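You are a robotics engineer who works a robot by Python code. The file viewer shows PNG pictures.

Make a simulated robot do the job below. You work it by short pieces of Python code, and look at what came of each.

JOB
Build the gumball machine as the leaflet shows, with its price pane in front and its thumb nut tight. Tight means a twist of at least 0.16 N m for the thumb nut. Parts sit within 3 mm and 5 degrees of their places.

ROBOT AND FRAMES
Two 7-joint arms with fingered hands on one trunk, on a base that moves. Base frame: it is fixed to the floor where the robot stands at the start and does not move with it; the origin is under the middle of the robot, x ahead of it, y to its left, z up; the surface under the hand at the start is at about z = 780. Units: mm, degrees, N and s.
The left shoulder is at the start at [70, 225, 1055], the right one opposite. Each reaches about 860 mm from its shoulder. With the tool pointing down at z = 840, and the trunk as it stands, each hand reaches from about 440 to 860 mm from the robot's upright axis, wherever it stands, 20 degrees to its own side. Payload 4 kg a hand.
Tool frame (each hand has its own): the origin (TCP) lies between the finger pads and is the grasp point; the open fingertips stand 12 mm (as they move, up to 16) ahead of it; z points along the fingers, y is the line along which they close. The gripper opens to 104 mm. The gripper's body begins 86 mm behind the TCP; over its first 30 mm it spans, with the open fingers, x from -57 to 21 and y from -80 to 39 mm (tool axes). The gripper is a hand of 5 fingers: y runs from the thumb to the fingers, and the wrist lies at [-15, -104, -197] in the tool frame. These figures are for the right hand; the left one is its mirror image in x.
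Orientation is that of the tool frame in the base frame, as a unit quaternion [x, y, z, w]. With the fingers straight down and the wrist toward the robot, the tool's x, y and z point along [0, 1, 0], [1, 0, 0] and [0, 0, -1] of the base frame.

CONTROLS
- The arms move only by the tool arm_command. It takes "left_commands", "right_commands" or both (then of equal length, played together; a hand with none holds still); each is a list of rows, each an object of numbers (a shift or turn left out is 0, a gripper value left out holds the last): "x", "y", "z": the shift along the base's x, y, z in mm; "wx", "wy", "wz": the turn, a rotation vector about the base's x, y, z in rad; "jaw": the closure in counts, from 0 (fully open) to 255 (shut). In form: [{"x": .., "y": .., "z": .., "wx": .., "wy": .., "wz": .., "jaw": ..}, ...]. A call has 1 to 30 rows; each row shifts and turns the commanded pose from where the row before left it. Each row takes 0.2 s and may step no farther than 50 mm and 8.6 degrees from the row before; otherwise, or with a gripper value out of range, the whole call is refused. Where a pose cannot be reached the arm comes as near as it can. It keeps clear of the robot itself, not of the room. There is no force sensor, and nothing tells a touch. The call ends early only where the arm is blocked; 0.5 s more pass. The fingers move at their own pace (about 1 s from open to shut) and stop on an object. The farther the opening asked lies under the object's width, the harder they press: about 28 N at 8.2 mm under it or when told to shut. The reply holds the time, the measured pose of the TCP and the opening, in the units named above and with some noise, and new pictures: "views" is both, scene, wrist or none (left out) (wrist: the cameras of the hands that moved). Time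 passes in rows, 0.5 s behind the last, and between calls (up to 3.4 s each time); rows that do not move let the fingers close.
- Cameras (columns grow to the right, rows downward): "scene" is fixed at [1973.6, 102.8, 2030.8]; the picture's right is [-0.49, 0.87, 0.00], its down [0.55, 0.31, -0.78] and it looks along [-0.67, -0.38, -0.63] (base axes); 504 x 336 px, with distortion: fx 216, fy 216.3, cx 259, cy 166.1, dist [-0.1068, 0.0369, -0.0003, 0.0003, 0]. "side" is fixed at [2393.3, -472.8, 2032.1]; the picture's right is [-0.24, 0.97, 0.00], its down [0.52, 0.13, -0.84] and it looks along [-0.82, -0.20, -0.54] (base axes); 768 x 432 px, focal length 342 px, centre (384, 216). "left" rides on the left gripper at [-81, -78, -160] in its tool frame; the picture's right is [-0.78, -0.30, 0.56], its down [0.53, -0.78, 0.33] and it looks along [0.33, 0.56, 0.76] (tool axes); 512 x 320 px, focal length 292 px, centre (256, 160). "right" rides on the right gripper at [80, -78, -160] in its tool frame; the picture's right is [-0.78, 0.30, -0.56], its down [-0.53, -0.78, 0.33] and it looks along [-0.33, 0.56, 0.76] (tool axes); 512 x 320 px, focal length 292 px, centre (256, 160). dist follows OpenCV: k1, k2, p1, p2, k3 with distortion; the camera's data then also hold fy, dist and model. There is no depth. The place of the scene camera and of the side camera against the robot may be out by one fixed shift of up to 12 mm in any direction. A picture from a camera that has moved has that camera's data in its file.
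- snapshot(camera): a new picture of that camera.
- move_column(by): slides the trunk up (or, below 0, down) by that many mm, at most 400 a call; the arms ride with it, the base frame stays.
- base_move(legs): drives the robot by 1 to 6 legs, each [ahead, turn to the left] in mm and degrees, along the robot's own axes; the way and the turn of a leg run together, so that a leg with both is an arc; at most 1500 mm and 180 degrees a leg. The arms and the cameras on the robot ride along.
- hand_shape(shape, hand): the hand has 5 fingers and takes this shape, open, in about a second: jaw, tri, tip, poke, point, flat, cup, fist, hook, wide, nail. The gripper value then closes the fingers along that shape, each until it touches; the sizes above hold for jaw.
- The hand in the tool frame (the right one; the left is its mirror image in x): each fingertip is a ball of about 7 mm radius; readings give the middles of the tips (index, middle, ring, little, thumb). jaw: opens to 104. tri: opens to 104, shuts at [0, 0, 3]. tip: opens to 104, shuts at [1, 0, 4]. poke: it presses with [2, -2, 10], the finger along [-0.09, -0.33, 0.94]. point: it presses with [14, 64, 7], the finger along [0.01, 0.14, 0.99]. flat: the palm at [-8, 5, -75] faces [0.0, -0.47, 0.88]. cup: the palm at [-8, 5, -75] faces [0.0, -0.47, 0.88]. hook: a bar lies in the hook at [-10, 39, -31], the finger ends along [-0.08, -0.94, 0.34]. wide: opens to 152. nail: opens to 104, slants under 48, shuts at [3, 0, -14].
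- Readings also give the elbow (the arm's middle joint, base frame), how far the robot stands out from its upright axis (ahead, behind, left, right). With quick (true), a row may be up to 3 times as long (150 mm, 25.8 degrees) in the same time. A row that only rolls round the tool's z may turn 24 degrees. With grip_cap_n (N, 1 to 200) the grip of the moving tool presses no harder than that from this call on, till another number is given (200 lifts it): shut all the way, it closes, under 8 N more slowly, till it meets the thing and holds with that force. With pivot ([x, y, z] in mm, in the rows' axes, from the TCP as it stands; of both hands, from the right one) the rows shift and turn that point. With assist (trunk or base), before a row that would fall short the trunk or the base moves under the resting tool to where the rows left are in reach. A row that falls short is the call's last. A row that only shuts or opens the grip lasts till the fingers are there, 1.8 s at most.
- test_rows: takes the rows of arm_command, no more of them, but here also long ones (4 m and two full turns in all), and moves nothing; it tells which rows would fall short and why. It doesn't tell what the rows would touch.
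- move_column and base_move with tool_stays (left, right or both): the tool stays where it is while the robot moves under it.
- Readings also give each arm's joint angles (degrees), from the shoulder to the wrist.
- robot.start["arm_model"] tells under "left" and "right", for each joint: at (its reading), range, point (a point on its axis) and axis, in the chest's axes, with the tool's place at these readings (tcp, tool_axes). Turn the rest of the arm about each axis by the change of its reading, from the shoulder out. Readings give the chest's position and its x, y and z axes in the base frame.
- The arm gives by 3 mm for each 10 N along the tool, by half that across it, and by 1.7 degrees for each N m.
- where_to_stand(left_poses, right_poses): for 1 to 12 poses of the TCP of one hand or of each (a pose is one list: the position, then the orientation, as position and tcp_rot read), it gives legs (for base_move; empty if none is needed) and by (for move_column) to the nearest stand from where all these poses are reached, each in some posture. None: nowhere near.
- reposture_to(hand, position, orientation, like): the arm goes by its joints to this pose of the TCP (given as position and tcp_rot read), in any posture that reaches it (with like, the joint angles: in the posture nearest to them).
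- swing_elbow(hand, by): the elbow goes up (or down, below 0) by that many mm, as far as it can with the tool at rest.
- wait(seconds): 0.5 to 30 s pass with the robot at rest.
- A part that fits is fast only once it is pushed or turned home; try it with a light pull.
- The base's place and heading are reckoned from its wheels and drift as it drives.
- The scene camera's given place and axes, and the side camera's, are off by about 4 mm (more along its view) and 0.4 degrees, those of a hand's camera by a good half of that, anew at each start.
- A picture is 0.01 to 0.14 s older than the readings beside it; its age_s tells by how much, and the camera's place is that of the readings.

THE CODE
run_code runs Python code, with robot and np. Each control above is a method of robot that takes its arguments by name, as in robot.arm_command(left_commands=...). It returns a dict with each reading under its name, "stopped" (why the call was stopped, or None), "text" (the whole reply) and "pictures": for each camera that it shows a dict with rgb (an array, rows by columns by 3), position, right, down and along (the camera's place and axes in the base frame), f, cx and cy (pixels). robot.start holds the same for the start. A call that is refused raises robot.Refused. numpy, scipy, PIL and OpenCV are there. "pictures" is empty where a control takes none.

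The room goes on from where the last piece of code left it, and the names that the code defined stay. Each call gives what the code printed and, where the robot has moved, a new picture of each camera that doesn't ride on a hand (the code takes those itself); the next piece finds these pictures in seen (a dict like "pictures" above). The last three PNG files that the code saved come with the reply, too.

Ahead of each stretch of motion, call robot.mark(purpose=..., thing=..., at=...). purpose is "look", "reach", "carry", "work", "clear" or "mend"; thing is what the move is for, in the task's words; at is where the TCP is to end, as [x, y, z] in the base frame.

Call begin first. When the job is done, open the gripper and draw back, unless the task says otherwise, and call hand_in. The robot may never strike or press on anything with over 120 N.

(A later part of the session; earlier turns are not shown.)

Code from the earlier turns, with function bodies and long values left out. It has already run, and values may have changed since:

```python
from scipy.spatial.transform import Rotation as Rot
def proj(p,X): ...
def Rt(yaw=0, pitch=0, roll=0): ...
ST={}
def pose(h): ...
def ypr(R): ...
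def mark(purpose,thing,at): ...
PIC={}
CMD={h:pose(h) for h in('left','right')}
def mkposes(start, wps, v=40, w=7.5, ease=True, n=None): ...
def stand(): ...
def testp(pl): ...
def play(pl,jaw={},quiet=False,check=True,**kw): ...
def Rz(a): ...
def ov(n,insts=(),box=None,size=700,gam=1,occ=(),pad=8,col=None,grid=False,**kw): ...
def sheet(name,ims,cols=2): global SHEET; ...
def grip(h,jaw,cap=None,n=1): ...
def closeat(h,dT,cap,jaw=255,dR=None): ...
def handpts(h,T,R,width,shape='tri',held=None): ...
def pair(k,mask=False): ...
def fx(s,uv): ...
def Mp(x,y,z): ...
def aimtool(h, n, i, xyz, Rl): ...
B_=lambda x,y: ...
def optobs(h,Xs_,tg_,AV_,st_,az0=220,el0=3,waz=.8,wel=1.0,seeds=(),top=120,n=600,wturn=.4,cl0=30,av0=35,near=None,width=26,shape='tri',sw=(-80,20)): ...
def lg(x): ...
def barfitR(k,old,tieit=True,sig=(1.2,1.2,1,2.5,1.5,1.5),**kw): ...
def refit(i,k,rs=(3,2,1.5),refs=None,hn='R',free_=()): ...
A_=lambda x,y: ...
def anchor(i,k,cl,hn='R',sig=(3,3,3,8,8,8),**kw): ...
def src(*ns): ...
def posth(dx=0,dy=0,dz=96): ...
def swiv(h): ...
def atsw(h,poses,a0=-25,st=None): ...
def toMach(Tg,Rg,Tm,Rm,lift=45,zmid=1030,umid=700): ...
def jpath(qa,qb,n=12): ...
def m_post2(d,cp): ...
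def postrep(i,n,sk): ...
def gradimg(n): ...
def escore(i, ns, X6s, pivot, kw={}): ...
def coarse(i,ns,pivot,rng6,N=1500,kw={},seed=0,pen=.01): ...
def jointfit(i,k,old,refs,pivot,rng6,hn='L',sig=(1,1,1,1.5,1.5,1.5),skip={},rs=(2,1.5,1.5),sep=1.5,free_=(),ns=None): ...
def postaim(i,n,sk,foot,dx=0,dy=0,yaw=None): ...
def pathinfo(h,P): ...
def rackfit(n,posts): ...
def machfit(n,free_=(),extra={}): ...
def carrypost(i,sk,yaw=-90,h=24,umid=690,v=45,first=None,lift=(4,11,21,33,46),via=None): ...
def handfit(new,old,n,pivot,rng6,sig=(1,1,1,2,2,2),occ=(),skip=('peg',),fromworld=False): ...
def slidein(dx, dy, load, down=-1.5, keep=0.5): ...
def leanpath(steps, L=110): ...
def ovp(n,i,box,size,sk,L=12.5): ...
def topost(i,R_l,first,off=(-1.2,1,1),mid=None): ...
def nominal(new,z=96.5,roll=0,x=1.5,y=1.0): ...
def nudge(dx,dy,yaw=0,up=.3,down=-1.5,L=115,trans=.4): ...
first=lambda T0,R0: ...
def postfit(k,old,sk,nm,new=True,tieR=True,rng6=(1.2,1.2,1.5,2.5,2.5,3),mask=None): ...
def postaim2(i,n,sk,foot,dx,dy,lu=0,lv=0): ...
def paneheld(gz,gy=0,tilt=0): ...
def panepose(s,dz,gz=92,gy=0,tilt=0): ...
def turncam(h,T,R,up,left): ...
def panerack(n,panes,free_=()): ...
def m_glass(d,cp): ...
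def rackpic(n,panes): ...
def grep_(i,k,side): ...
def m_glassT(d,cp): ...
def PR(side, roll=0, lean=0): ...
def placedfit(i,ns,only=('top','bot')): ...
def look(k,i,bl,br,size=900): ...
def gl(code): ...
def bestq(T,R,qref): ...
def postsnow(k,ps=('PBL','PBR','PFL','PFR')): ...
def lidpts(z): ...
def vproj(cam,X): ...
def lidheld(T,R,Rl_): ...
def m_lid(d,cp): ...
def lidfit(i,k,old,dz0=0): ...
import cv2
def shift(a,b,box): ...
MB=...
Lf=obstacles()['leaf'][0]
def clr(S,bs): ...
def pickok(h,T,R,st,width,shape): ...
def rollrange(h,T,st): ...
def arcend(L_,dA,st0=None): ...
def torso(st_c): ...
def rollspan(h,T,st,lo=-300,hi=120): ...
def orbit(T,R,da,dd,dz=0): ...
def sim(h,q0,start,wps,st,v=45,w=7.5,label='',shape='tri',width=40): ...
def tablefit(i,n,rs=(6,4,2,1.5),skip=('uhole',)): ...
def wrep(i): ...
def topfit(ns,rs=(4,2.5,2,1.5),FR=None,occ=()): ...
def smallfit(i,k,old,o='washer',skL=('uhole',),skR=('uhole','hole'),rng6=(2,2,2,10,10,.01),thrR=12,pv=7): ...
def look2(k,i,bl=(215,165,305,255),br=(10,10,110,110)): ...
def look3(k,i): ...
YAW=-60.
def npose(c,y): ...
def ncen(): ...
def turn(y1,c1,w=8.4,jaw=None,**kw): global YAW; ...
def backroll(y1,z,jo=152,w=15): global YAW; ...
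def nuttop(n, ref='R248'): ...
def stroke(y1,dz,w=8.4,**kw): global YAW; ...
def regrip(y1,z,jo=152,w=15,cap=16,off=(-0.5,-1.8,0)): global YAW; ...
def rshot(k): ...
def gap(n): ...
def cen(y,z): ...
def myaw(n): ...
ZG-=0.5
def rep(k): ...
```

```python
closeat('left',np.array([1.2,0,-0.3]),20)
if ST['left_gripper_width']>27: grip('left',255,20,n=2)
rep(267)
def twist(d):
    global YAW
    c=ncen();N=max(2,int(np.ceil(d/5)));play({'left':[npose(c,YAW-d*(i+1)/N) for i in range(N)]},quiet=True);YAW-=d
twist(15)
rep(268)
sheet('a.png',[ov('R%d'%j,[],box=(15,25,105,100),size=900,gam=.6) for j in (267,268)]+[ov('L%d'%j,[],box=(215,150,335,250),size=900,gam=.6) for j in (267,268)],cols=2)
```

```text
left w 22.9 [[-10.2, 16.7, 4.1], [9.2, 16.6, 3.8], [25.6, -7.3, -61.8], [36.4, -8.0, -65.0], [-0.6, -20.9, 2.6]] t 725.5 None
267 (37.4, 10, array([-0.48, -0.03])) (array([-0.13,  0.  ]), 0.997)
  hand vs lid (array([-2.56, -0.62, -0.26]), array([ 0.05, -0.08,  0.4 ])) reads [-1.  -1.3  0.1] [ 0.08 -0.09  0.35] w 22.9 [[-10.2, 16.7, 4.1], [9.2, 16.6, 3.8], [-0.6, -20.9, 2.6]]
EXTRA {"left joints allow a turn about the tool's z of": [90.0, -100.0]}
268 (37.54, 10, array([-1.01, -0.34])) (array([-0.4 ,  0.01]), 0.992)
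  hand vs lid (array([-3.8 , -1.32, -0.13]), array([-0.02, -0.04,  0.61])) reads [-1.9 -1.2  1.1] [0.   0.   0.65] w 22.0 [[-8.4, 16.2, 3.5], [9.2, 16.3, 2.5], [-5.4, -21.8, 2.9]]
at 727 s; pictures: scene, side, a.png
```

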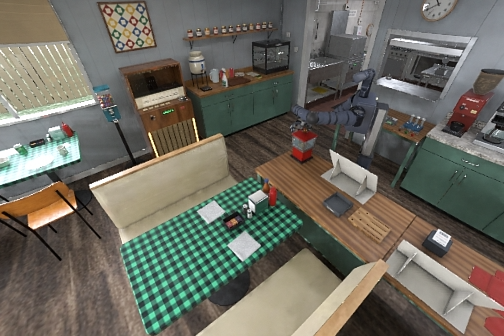

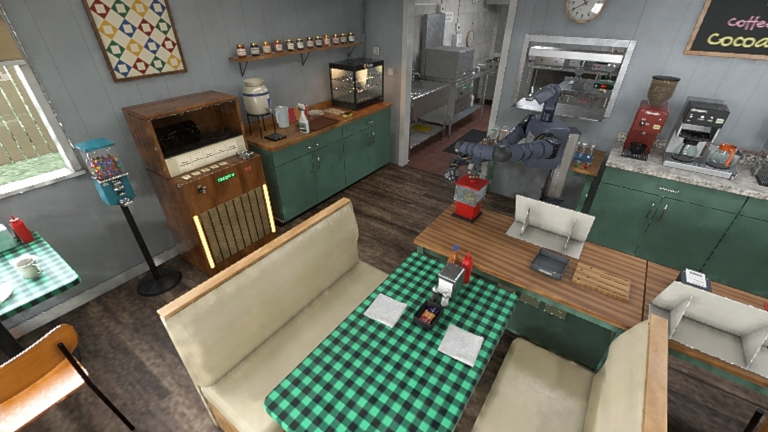

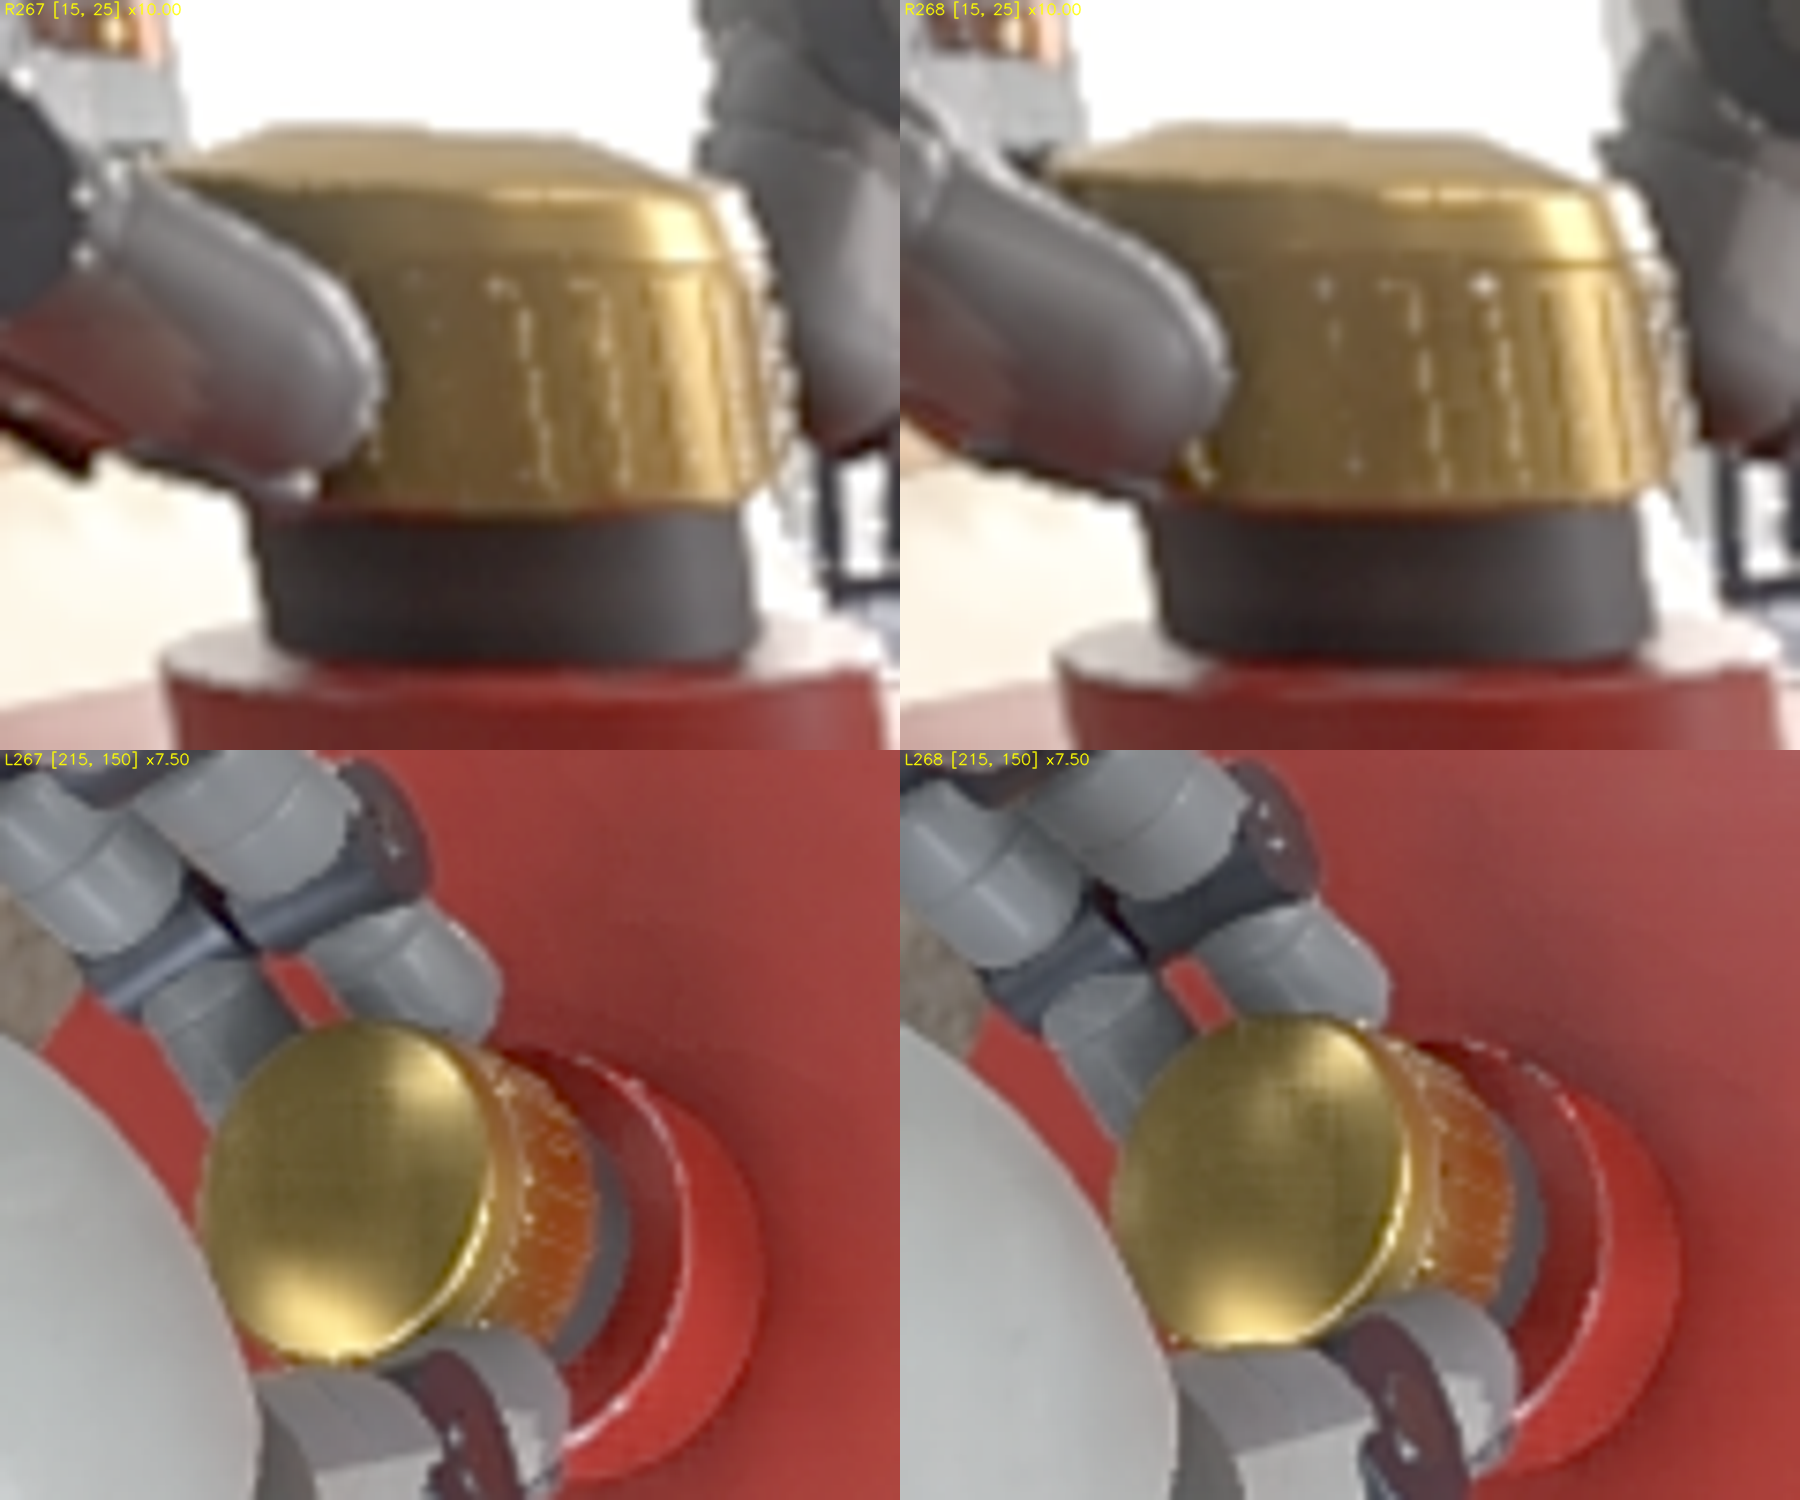

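```python
twist(10)
rep(269)
sheet('a.png',[ov('R%d'%j,[],box=(15,25,105,100),size=900,gam=.6) for j in (268,269)]+[ov('L%d'%j,[],box=(215,150,335,250),size=900,gam=.6) for j in (268,269)],cols=2)
```

```text
EXTRA {"left joints allow a turn about the tool's z of": [80.0, -110.0]}
269 (37.22, 10, array([-0.89, -0.17])) (array([-0.18,  0.  ]), 0.995)
  hand vs lid (array([-2.31,  0.76, -0.08]), array([ 0.35, -0.2 ,  0.82])) reads [-0.5  0.7  1.7] [ 0.37 -0.19  0.87] w 22.1 [[-8.3, 16.4, 3.6], [8.9, 16.2, 4.0], [-5.4, -21.8, 2.9]]
at 727 s; pictures: scene, side, a.png
```

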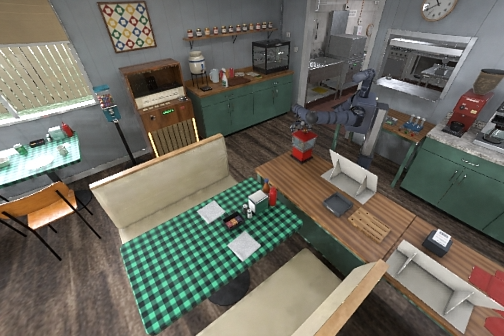

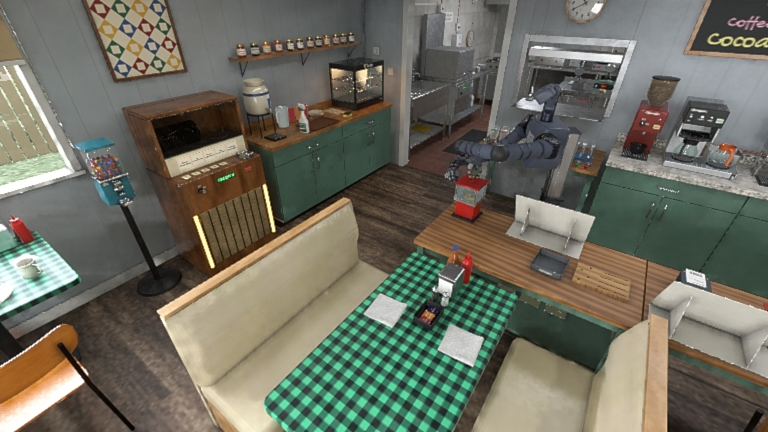

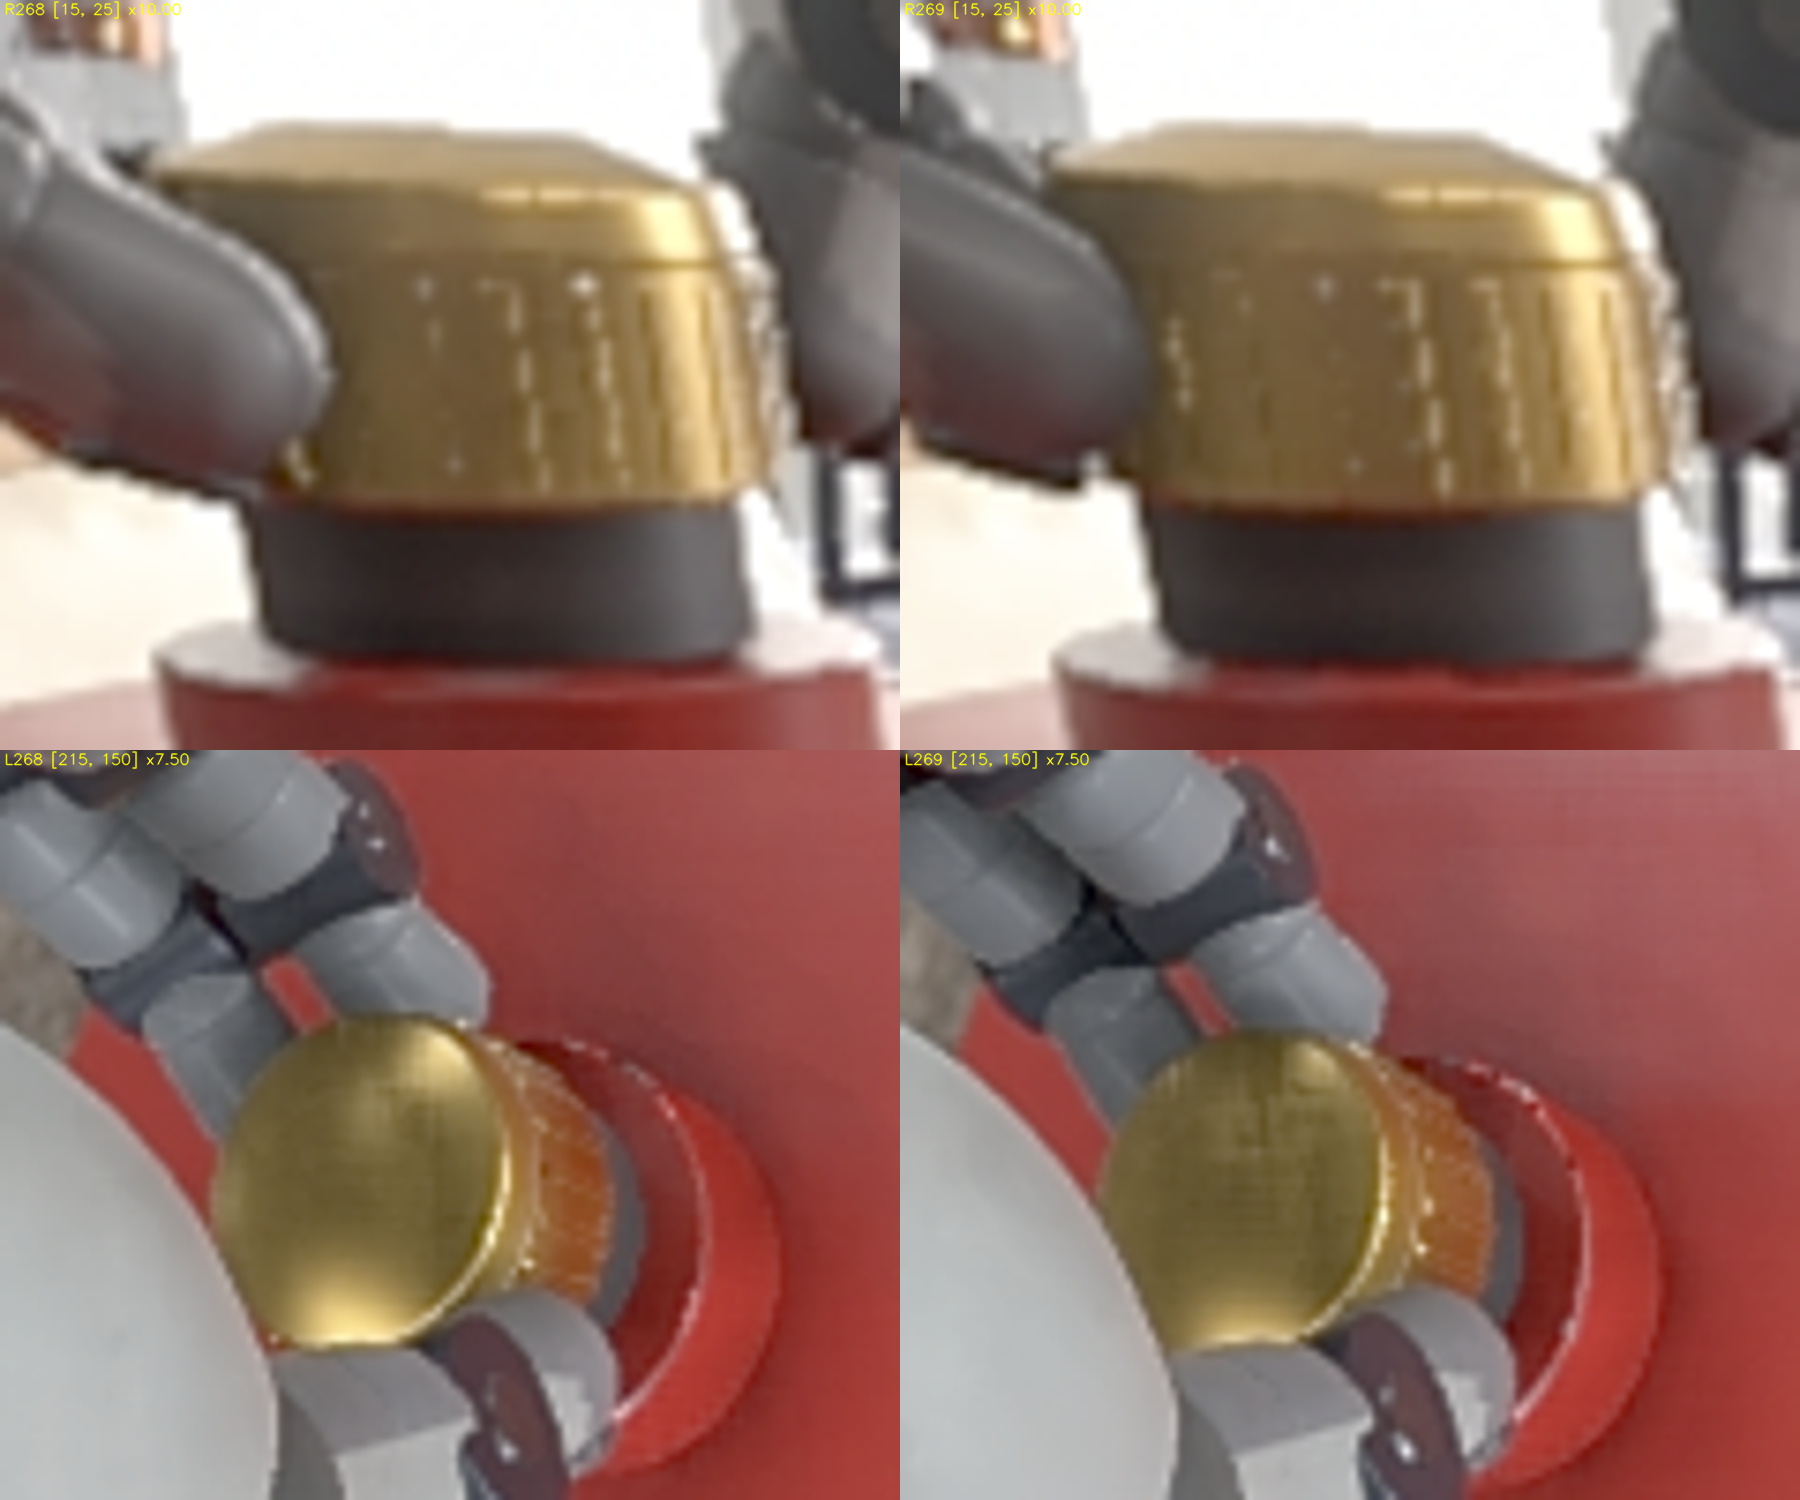

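```python
c=ncen()
P_=[npose(c,YAW),npose(c,YAW),npose(c,YAW-4),npose(c,YAW-8),npose(c,YAW-12)]
play({'left':P_},{'left':255},quiet=True,grip_cap_n=30);YAW-=12
rep(270)
sheet('a.png',[ov('R%d'%j,[],box=(15,25,105,100),size=900,gam=.6) for j in (269,270)]+[ov('L%d'%j,[],box=(215,150,335,250),size=900,gam=.6) for j in (269,270)],cols=2)
```

```text
EXTRA {"left joints allow a turn about the tool's z of": [70.0, -120.0]}
270 (36.89, 10, array([-1.2 , -0.29])) (array([-0.05, -0.02]), 0.995)
  hand vs lid (array([ 0.25,  1.58, -0.5 ]), array([ 0.41, -0.14,  1.04])) reads [1.2 0.7 0. ] [ 0.41 -0.07  1.13] w 19.4 [[-9.1, 14.3, 2.6], [10.5, 16.9, 4.4], [-5.8, -19.5, 2.3]]
at 729 s; pictures: scene, side, a.png
```

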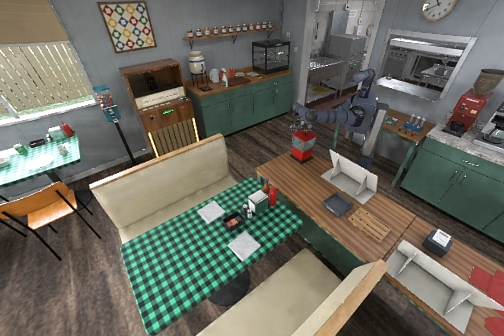

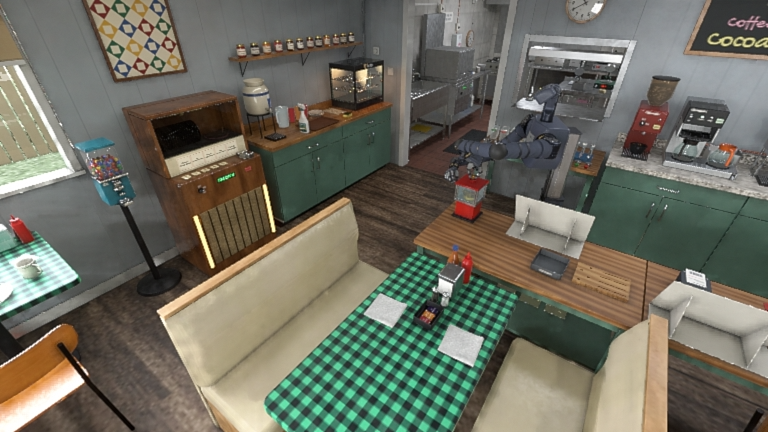

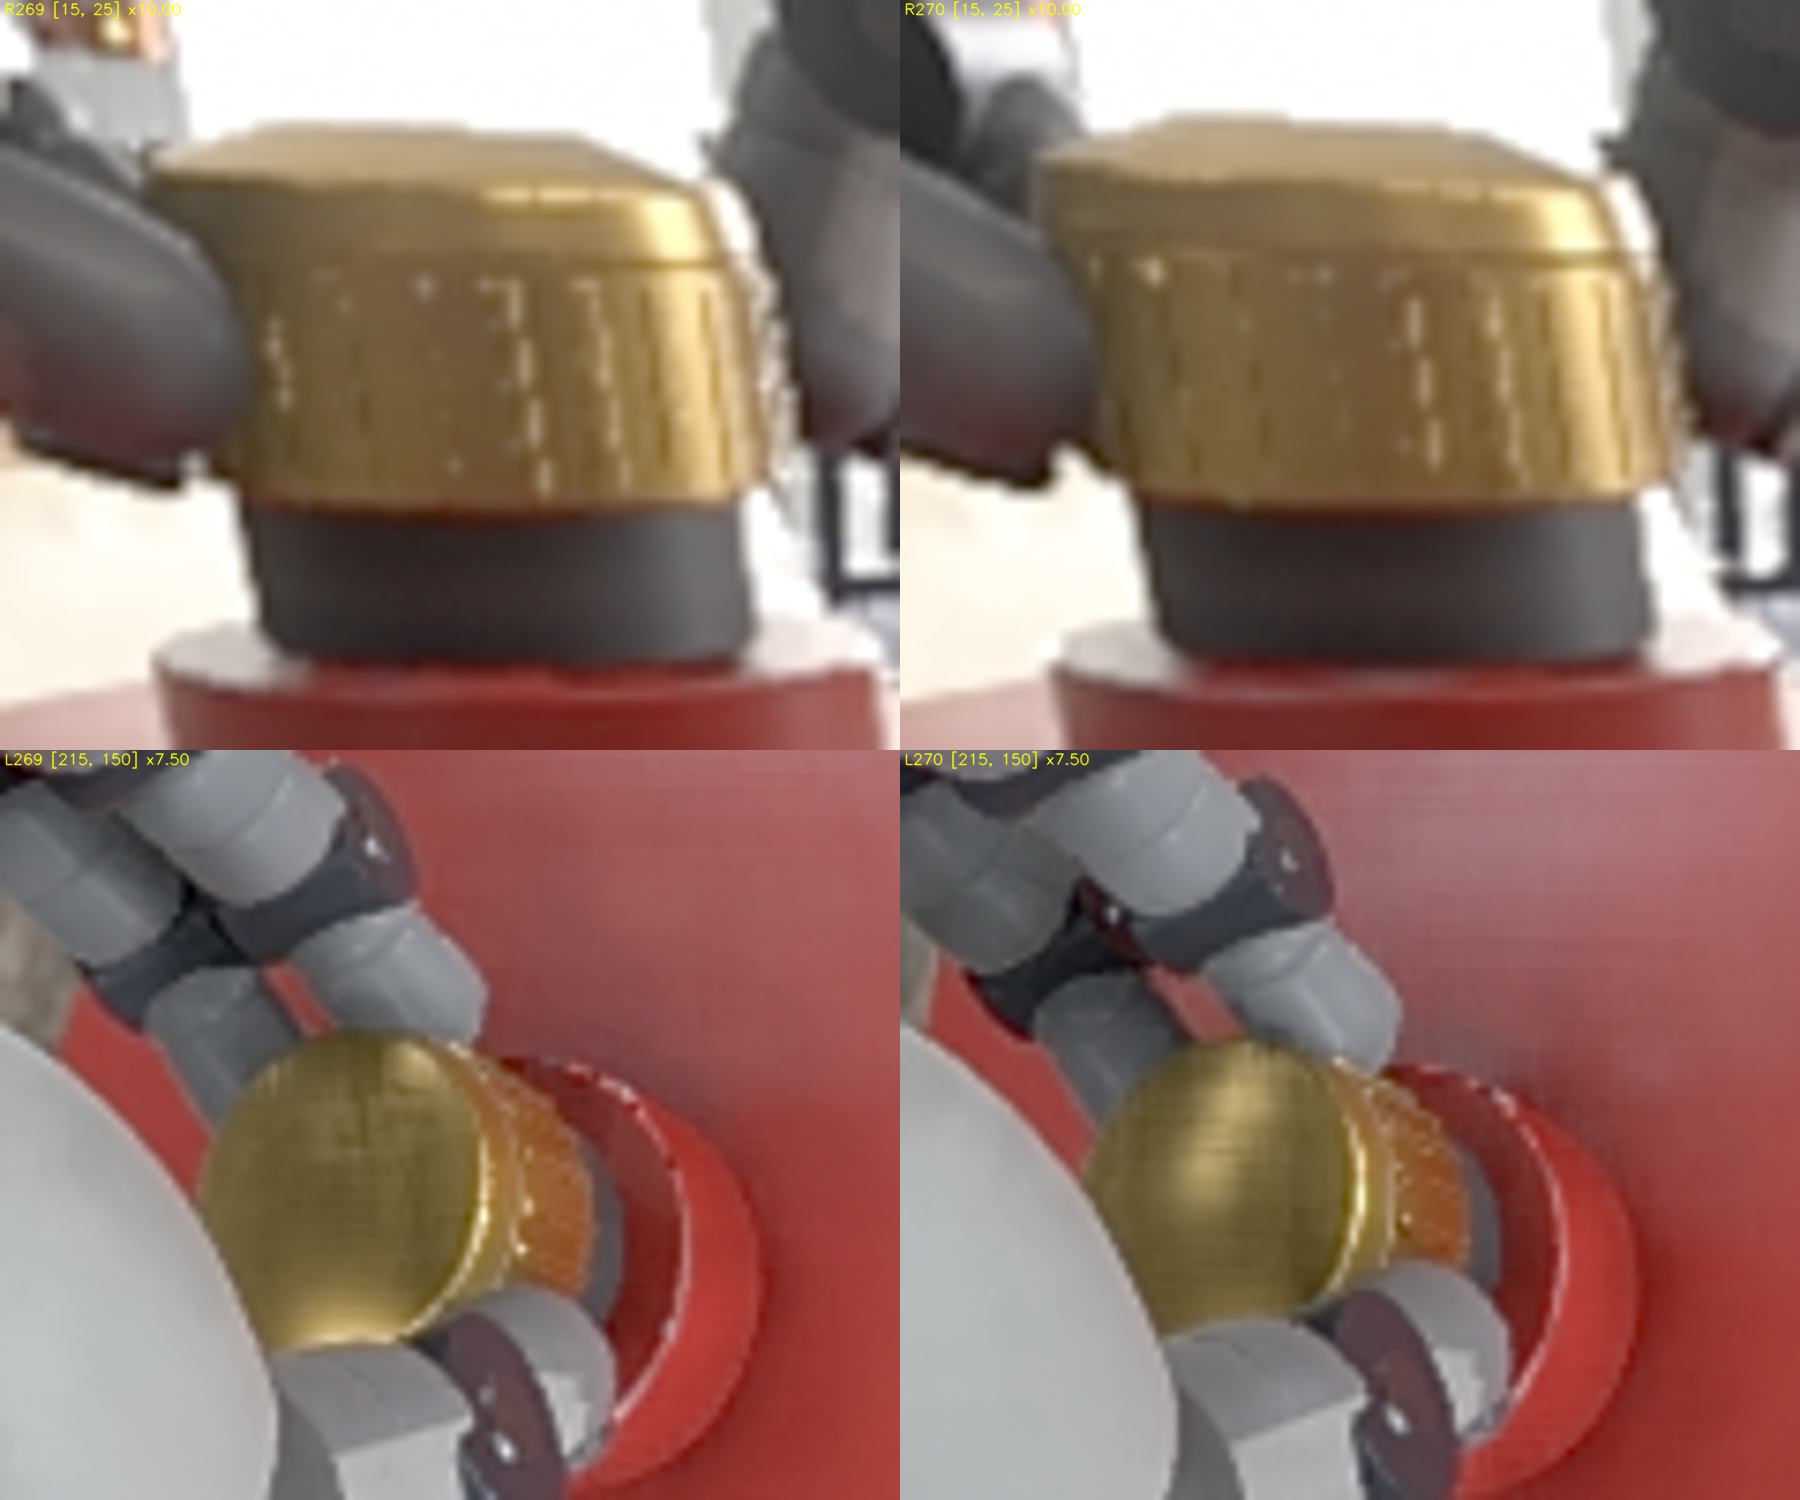

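```python
T0_,R0_=CMD['left']
mark('clear','thumb nut',T0_+[0,0,60])
grip('left',120)
rep(271)
q0=np.array(ST['left_joint angles']);print(q0,YAW)
for Te,ye in (((470,-80,1200),-200),((450,-60,1180),-190),((500,-60,1180),-200),((480,-110,1230),-215)):
    w1=[(T0_+[0,0,40],R0_),(np.array(Te,float),Rt(ye))]
    sim('left',q0,CMD['left'],w1,stand(),label=str(Te),shape='tri',width=80)
    print('   test',testp({'left':mkposes(CMD['left'],w1,40,7.5)}))
print(CMD['right'][0],ypr(CMD['right'][1]),ST['right_joint angles'],Lf)
sheet('a.png',[ov('R271',[],box=(15,25,105,100),size=900,gam=.6),ov('R271',[],box=(0,0,512,320),size=900,gam=.8)],cols=2)
```

```text
left w 55.0 [[-9.4, 35.6, 4.3], [9.2, 34.8, 4.3], [24.3, -7.6, -55.6], [36.8, -8.1, -63.2], [0.0, -36.2, 2.6]] t 730.5 None {}
271 (37.47, 10, array([-0.09,  0.05])) (array([-0.05,  0.02]), 0.998)
  hand vs lid (array([-4.18,  0.39, -0.19]), array([ 0.31, -0.11,  0.25])) reads [-2.2  0.1  0.4] [ 0.26 -0.01  0.21] w 55.0 [[-9.4, 35.6, 4.3], [9.2, 34.8, 4.3], [0.0, -36.2, 2.6]]
[  94.6   27.  -105.    86.5  125.4  -99.1 -125. ] -245
(470, -80, 1200) n 8 end [117, 64, -107, 119, 141, -87, -85] min mg 15 max step 9 elb z 1353 1401 arm clr 177 hand clr 50
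   test True
(450, -60, 1180) n 10 end [115, 70, -106, 127, 137, -79, -74] min mg 15 max step 8 elb z 1352 1387 arm clr 175 hand clr 48
   test True
(500, -60, 1180) n 8 end [118, 69, -111, 119, 138, -90, -90] min mg 15 max step 10 elb z 1354 1389 arm clr 177 hand clr 50
   test True
(480, -110, 1230) n 7 end [118, 54, -106, 108, 144, -97, -97] min mg 15 max step 7 elb z 1351 1414 arm clr 174 hand clr 46
   test True
[ 429.97 -338.77  982.9 ] [-14.99  32.23  42.79] [34.1, 14.4, -38.4, 68.4, 108.2, -53.4, -47.2] (array([338.,   0., 783.]), array([[ 0.88,  0.  ,  0.47],
       [-0.  ,  1.  ,  0.  ],
       [-0.47,  0.  ,  0.88]]), (-2, 6, 60, 497, 0, 303))
at 731 s; pictures: scene, side, a.png
```

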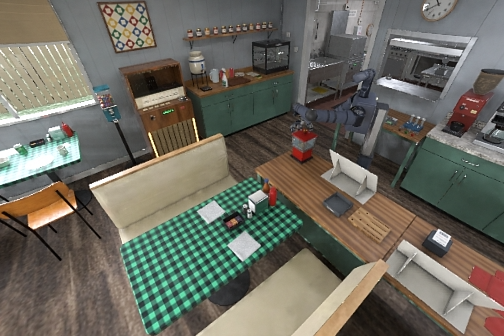

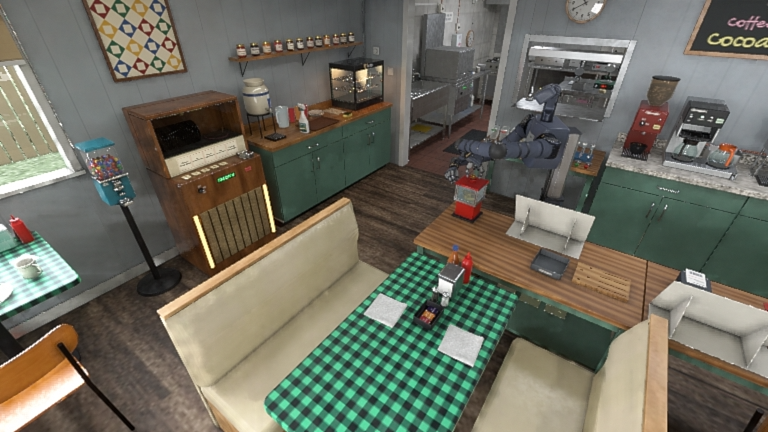

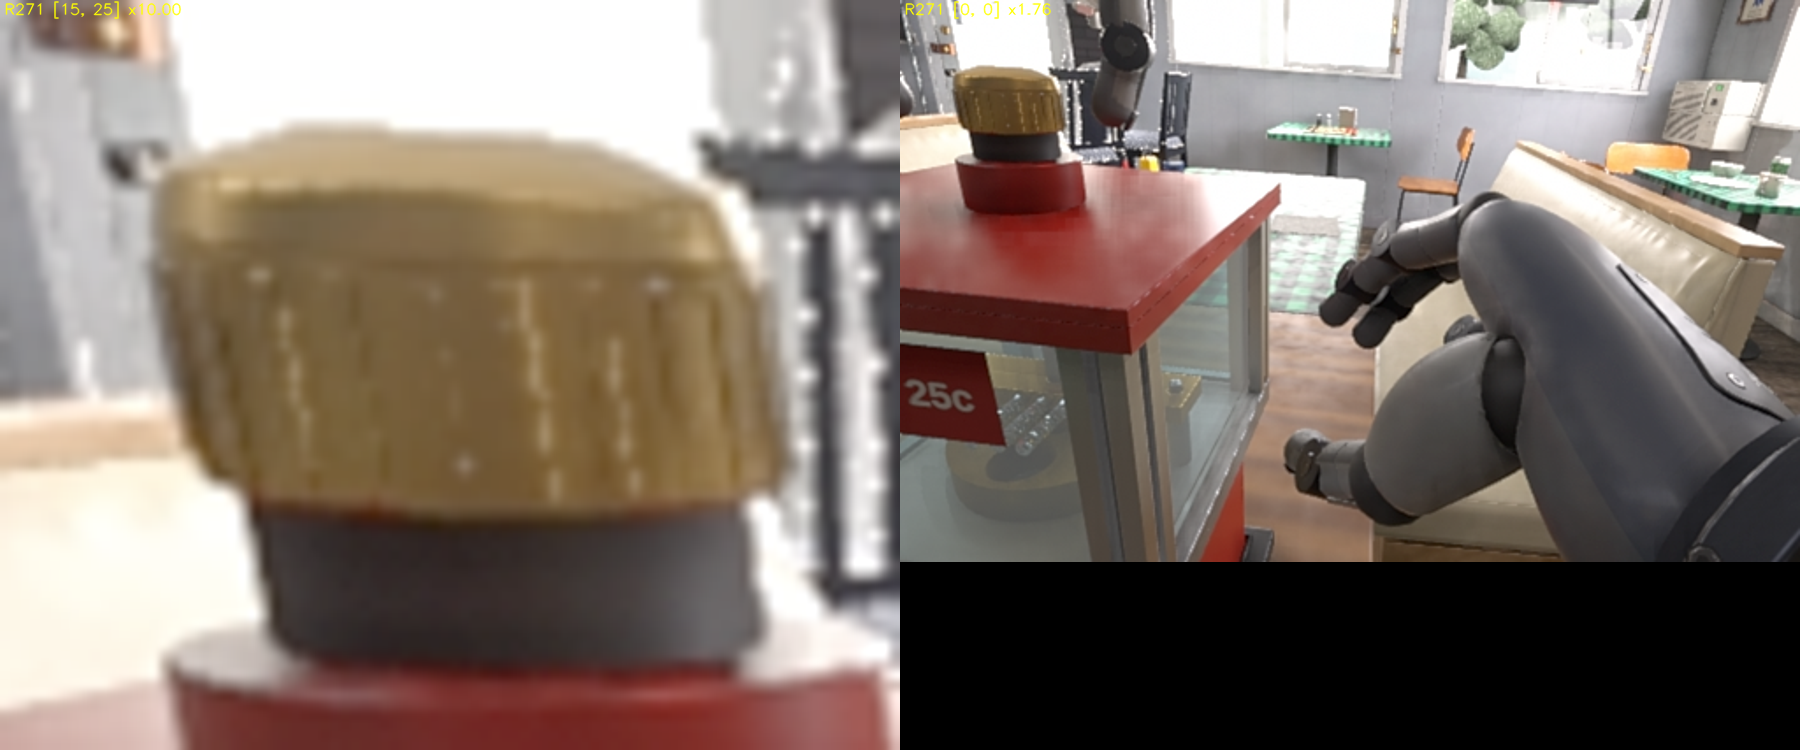

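```python
Tr,Rr=CMD['right'];qr=np.array(ST['right_joint angles'])
def camof(T,R,h='right'):
    s=1 if h=='right' else -1
    return dict(position=T+R@np.array([80*s,-78,-160.]),right=R@np.array([-.78,.30*s,-.56*s]),down=R@np.array([-.53*s,-.78,.33]),along=R@np.array([-.33*s,.56,.76]),f=292,cx=256,cy=160)
pts=np.array([Mp(-79,79,780),Mp(-79,-79,780),Mp(79,-79,780),Mp(-79,79,1034),Mp(0,0,1080)])
for Te,dy in (((250,-400,950),10),((240,-380,930),15),((240,-380,900),10),((230,-370,920),20)):
    Re=Rz(dy)@Rr;w=[(Tr+[-40,-25,0],Rr),(np.array(Te,float),Re)]
    sim('right',qr,CMD['right'],w,stand(),label=str(Te),shape='tri',width=40)
    print('  test',testp({'right':mkposes(CMD['right'],w,40,7.5)}),'open clr',round(clr(handpts('right',np.array(Te,float),Re,104,'tri'),MB)),proj(camof(np.array(Te,float),Re),pts).round().tolist())
```

```text
(250, -400, 950) n 6 end [34, 27, -31, 56, 120, -82, -63] min mg 33 max step 7 elb z 1061 1078 arm clr 158 hand clr 34
  test True open clr 112 [[91.0, 238.0], [192.0, 262.0], [232.0, 204.0], [58.0, 50.0], [158.0, 15.0]]
(240, -380, 930) n 6 end [34, 27, -36, 53, 122, -85, -68] min mg 30 max step 7 elb z 1062 1080 arm clr 160 hand clr 35
  test True open clr 101 [[124.0, 219.0], [220.0, 246.0], [260.0, 194.0], [101.0, 34.0], [195.0, 0.0]]
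(240, -380, 900) n 6 end [30, 25, -30, 52, 118, -83, -70] min mg 32 max step 7 elb z 1061 1063 arm clr 161 hand clr 36
  test True open clr 100 [[104.0, 206.0], [210.0, 229.0], [246.0, 178.0], [73.0, 2.0], [175.0, -29.0]]
(230, -370, 920) n 6 end [36, 26, -37, 49, 121, -91, -71] min mg 24 max step 9 elb z 1062 1081 arm clr 161 hand clr 37
  test True open clr 99 [[149.0, 207.0], [241.0, 237.0], [282.0, 190.0], [134.0, 27.0], [224.0, -5.0]]
at 731 s; pictures: scene, side
```

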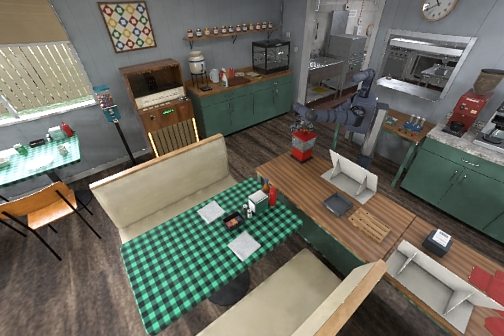

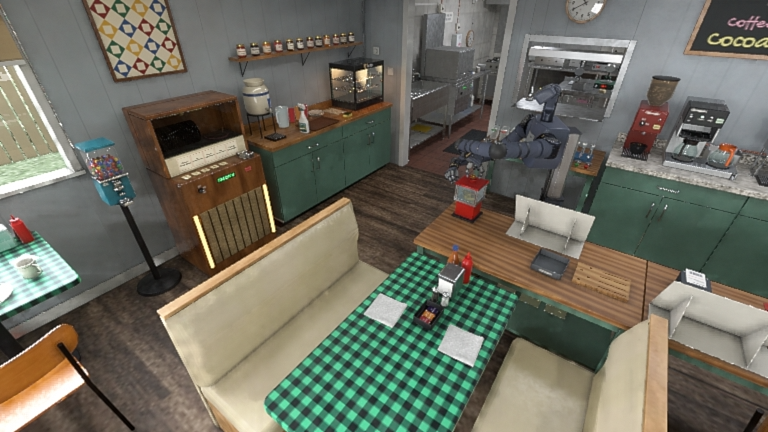

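```python
T0_,R0_=CMD['left'];Tr,Rr=CMD['right']
PL_=mkposes(CMD['left'],[(T0_+[0,0,40],R0_),(np.array([470,-80,1200.]),Rt(-200))],40,7.5)
PR_=mkposes(CMD['right'],[(Tr+[-40,-25,0],Rr),(np.array([235,-395,945.]),Rz(8)@Rr)],40,7.5,n=len(PL_))
mark('clear','gumball machine',PL_[-1][0])
play({'left':PL_,'right':PR_},{'left':[None,0],'right':[None,None,None,0]})
pair(272);print(ST['left_gripper_width'],ST['right_gripper_width'])
sheet('a.png',[ov('R272',[],box=(0,0,290,300),size=1100,gam=.8),ov('L272',[],box=(0,0,512,320),size=850,gam=.8)],cols=2)
```

```text
EXTRA {"left joints allow a turn about the tool's z of": [120.0, -80.0], "right joints allow a turn about the tool's z of": [210.0, -40.0]}
left at [ 468.5  -78.9 1202.1] ypr [160.2   0.1  -0. ] err [-1.5  1.1  2.1] [0.1 0.1 0.2] w 101.7 q [112, 64, -101, 118, 140, -89, -82] elb [ 684  154 1377] {'cam': 310, 'wrist': 211, 'fore': 285, 'leaf': 324} n 9 t 733.0
right at [ 234.4 -393.3  942. ] ypr [-7.1 32.2 43.1] err [-0.6  1.7 -3. ] [ 0.2 -0.   0. ] w 97.6 q [30, 30, -29, 60, 121, -80, -63] elb [-105 -264 1072] {'cam': 415, 'wrist': 349, 'fore': 439, 'leaf': 566} n 9 t 733.0
101.7 97.6
at 736 s; pictures: scene, side
```

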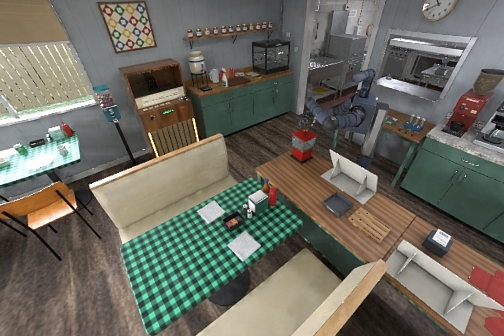

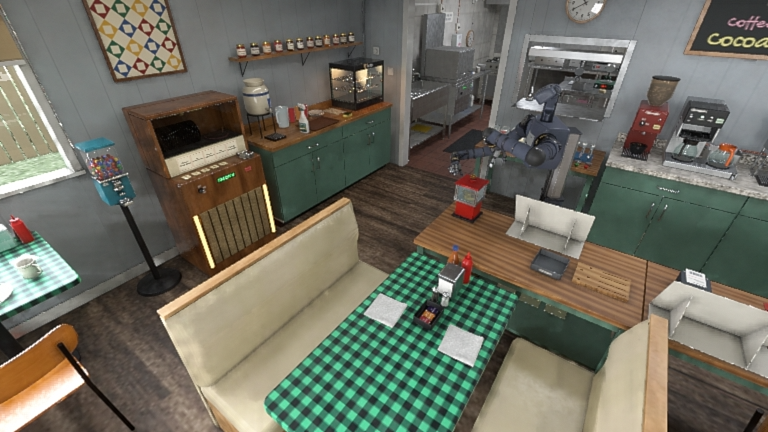

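```python
import os
from PIL import Image
def up(a,s): return cv2.resize(a,None,fx=s,fy=s,interpolation=cv2.INTER_CUBIC)
g=lambda a:(255*(a/255.)**.8).astype(np.uint8)
Image.fromarray(up(g(PIC['R272']['rgb'][:300,20:290]),4)).save('fin_r.png')
Image.fromarray(up(g(PIC['L272']['rgb']),2.5)).save('fin_l.png')
s0=robot.start['pictures'];print(list(s0))
A0=s0['side']['rgb'] if 'side' in s0 else None
A1=seen['side']['rgb']
if A0 is not None: Image.fromarray(np.vstack([up(A0[140:340,380:720],4),up(A1[140:340,380:720],4)])).save('fin_s.png')
print([f for f in os.listdir('.') if f.endswith('.png')][:80])
```

```text
['scene', 'right', 'left', 'side']
['left_l.png', 'side_b.png', 'a.png', 'leafL.png', 'c.png', 'scene.png', 'side_l.png', 'fin_s.png', 'fin_l.png', 'fin_r.png', 'left.png', 'scene_b.png', 'leafM.png', 'leafR.png', 'side.png', 'b.png', 'right.png']
at 736 s; pictures: fin_r.png, fin_l.png, fin_s.png
```

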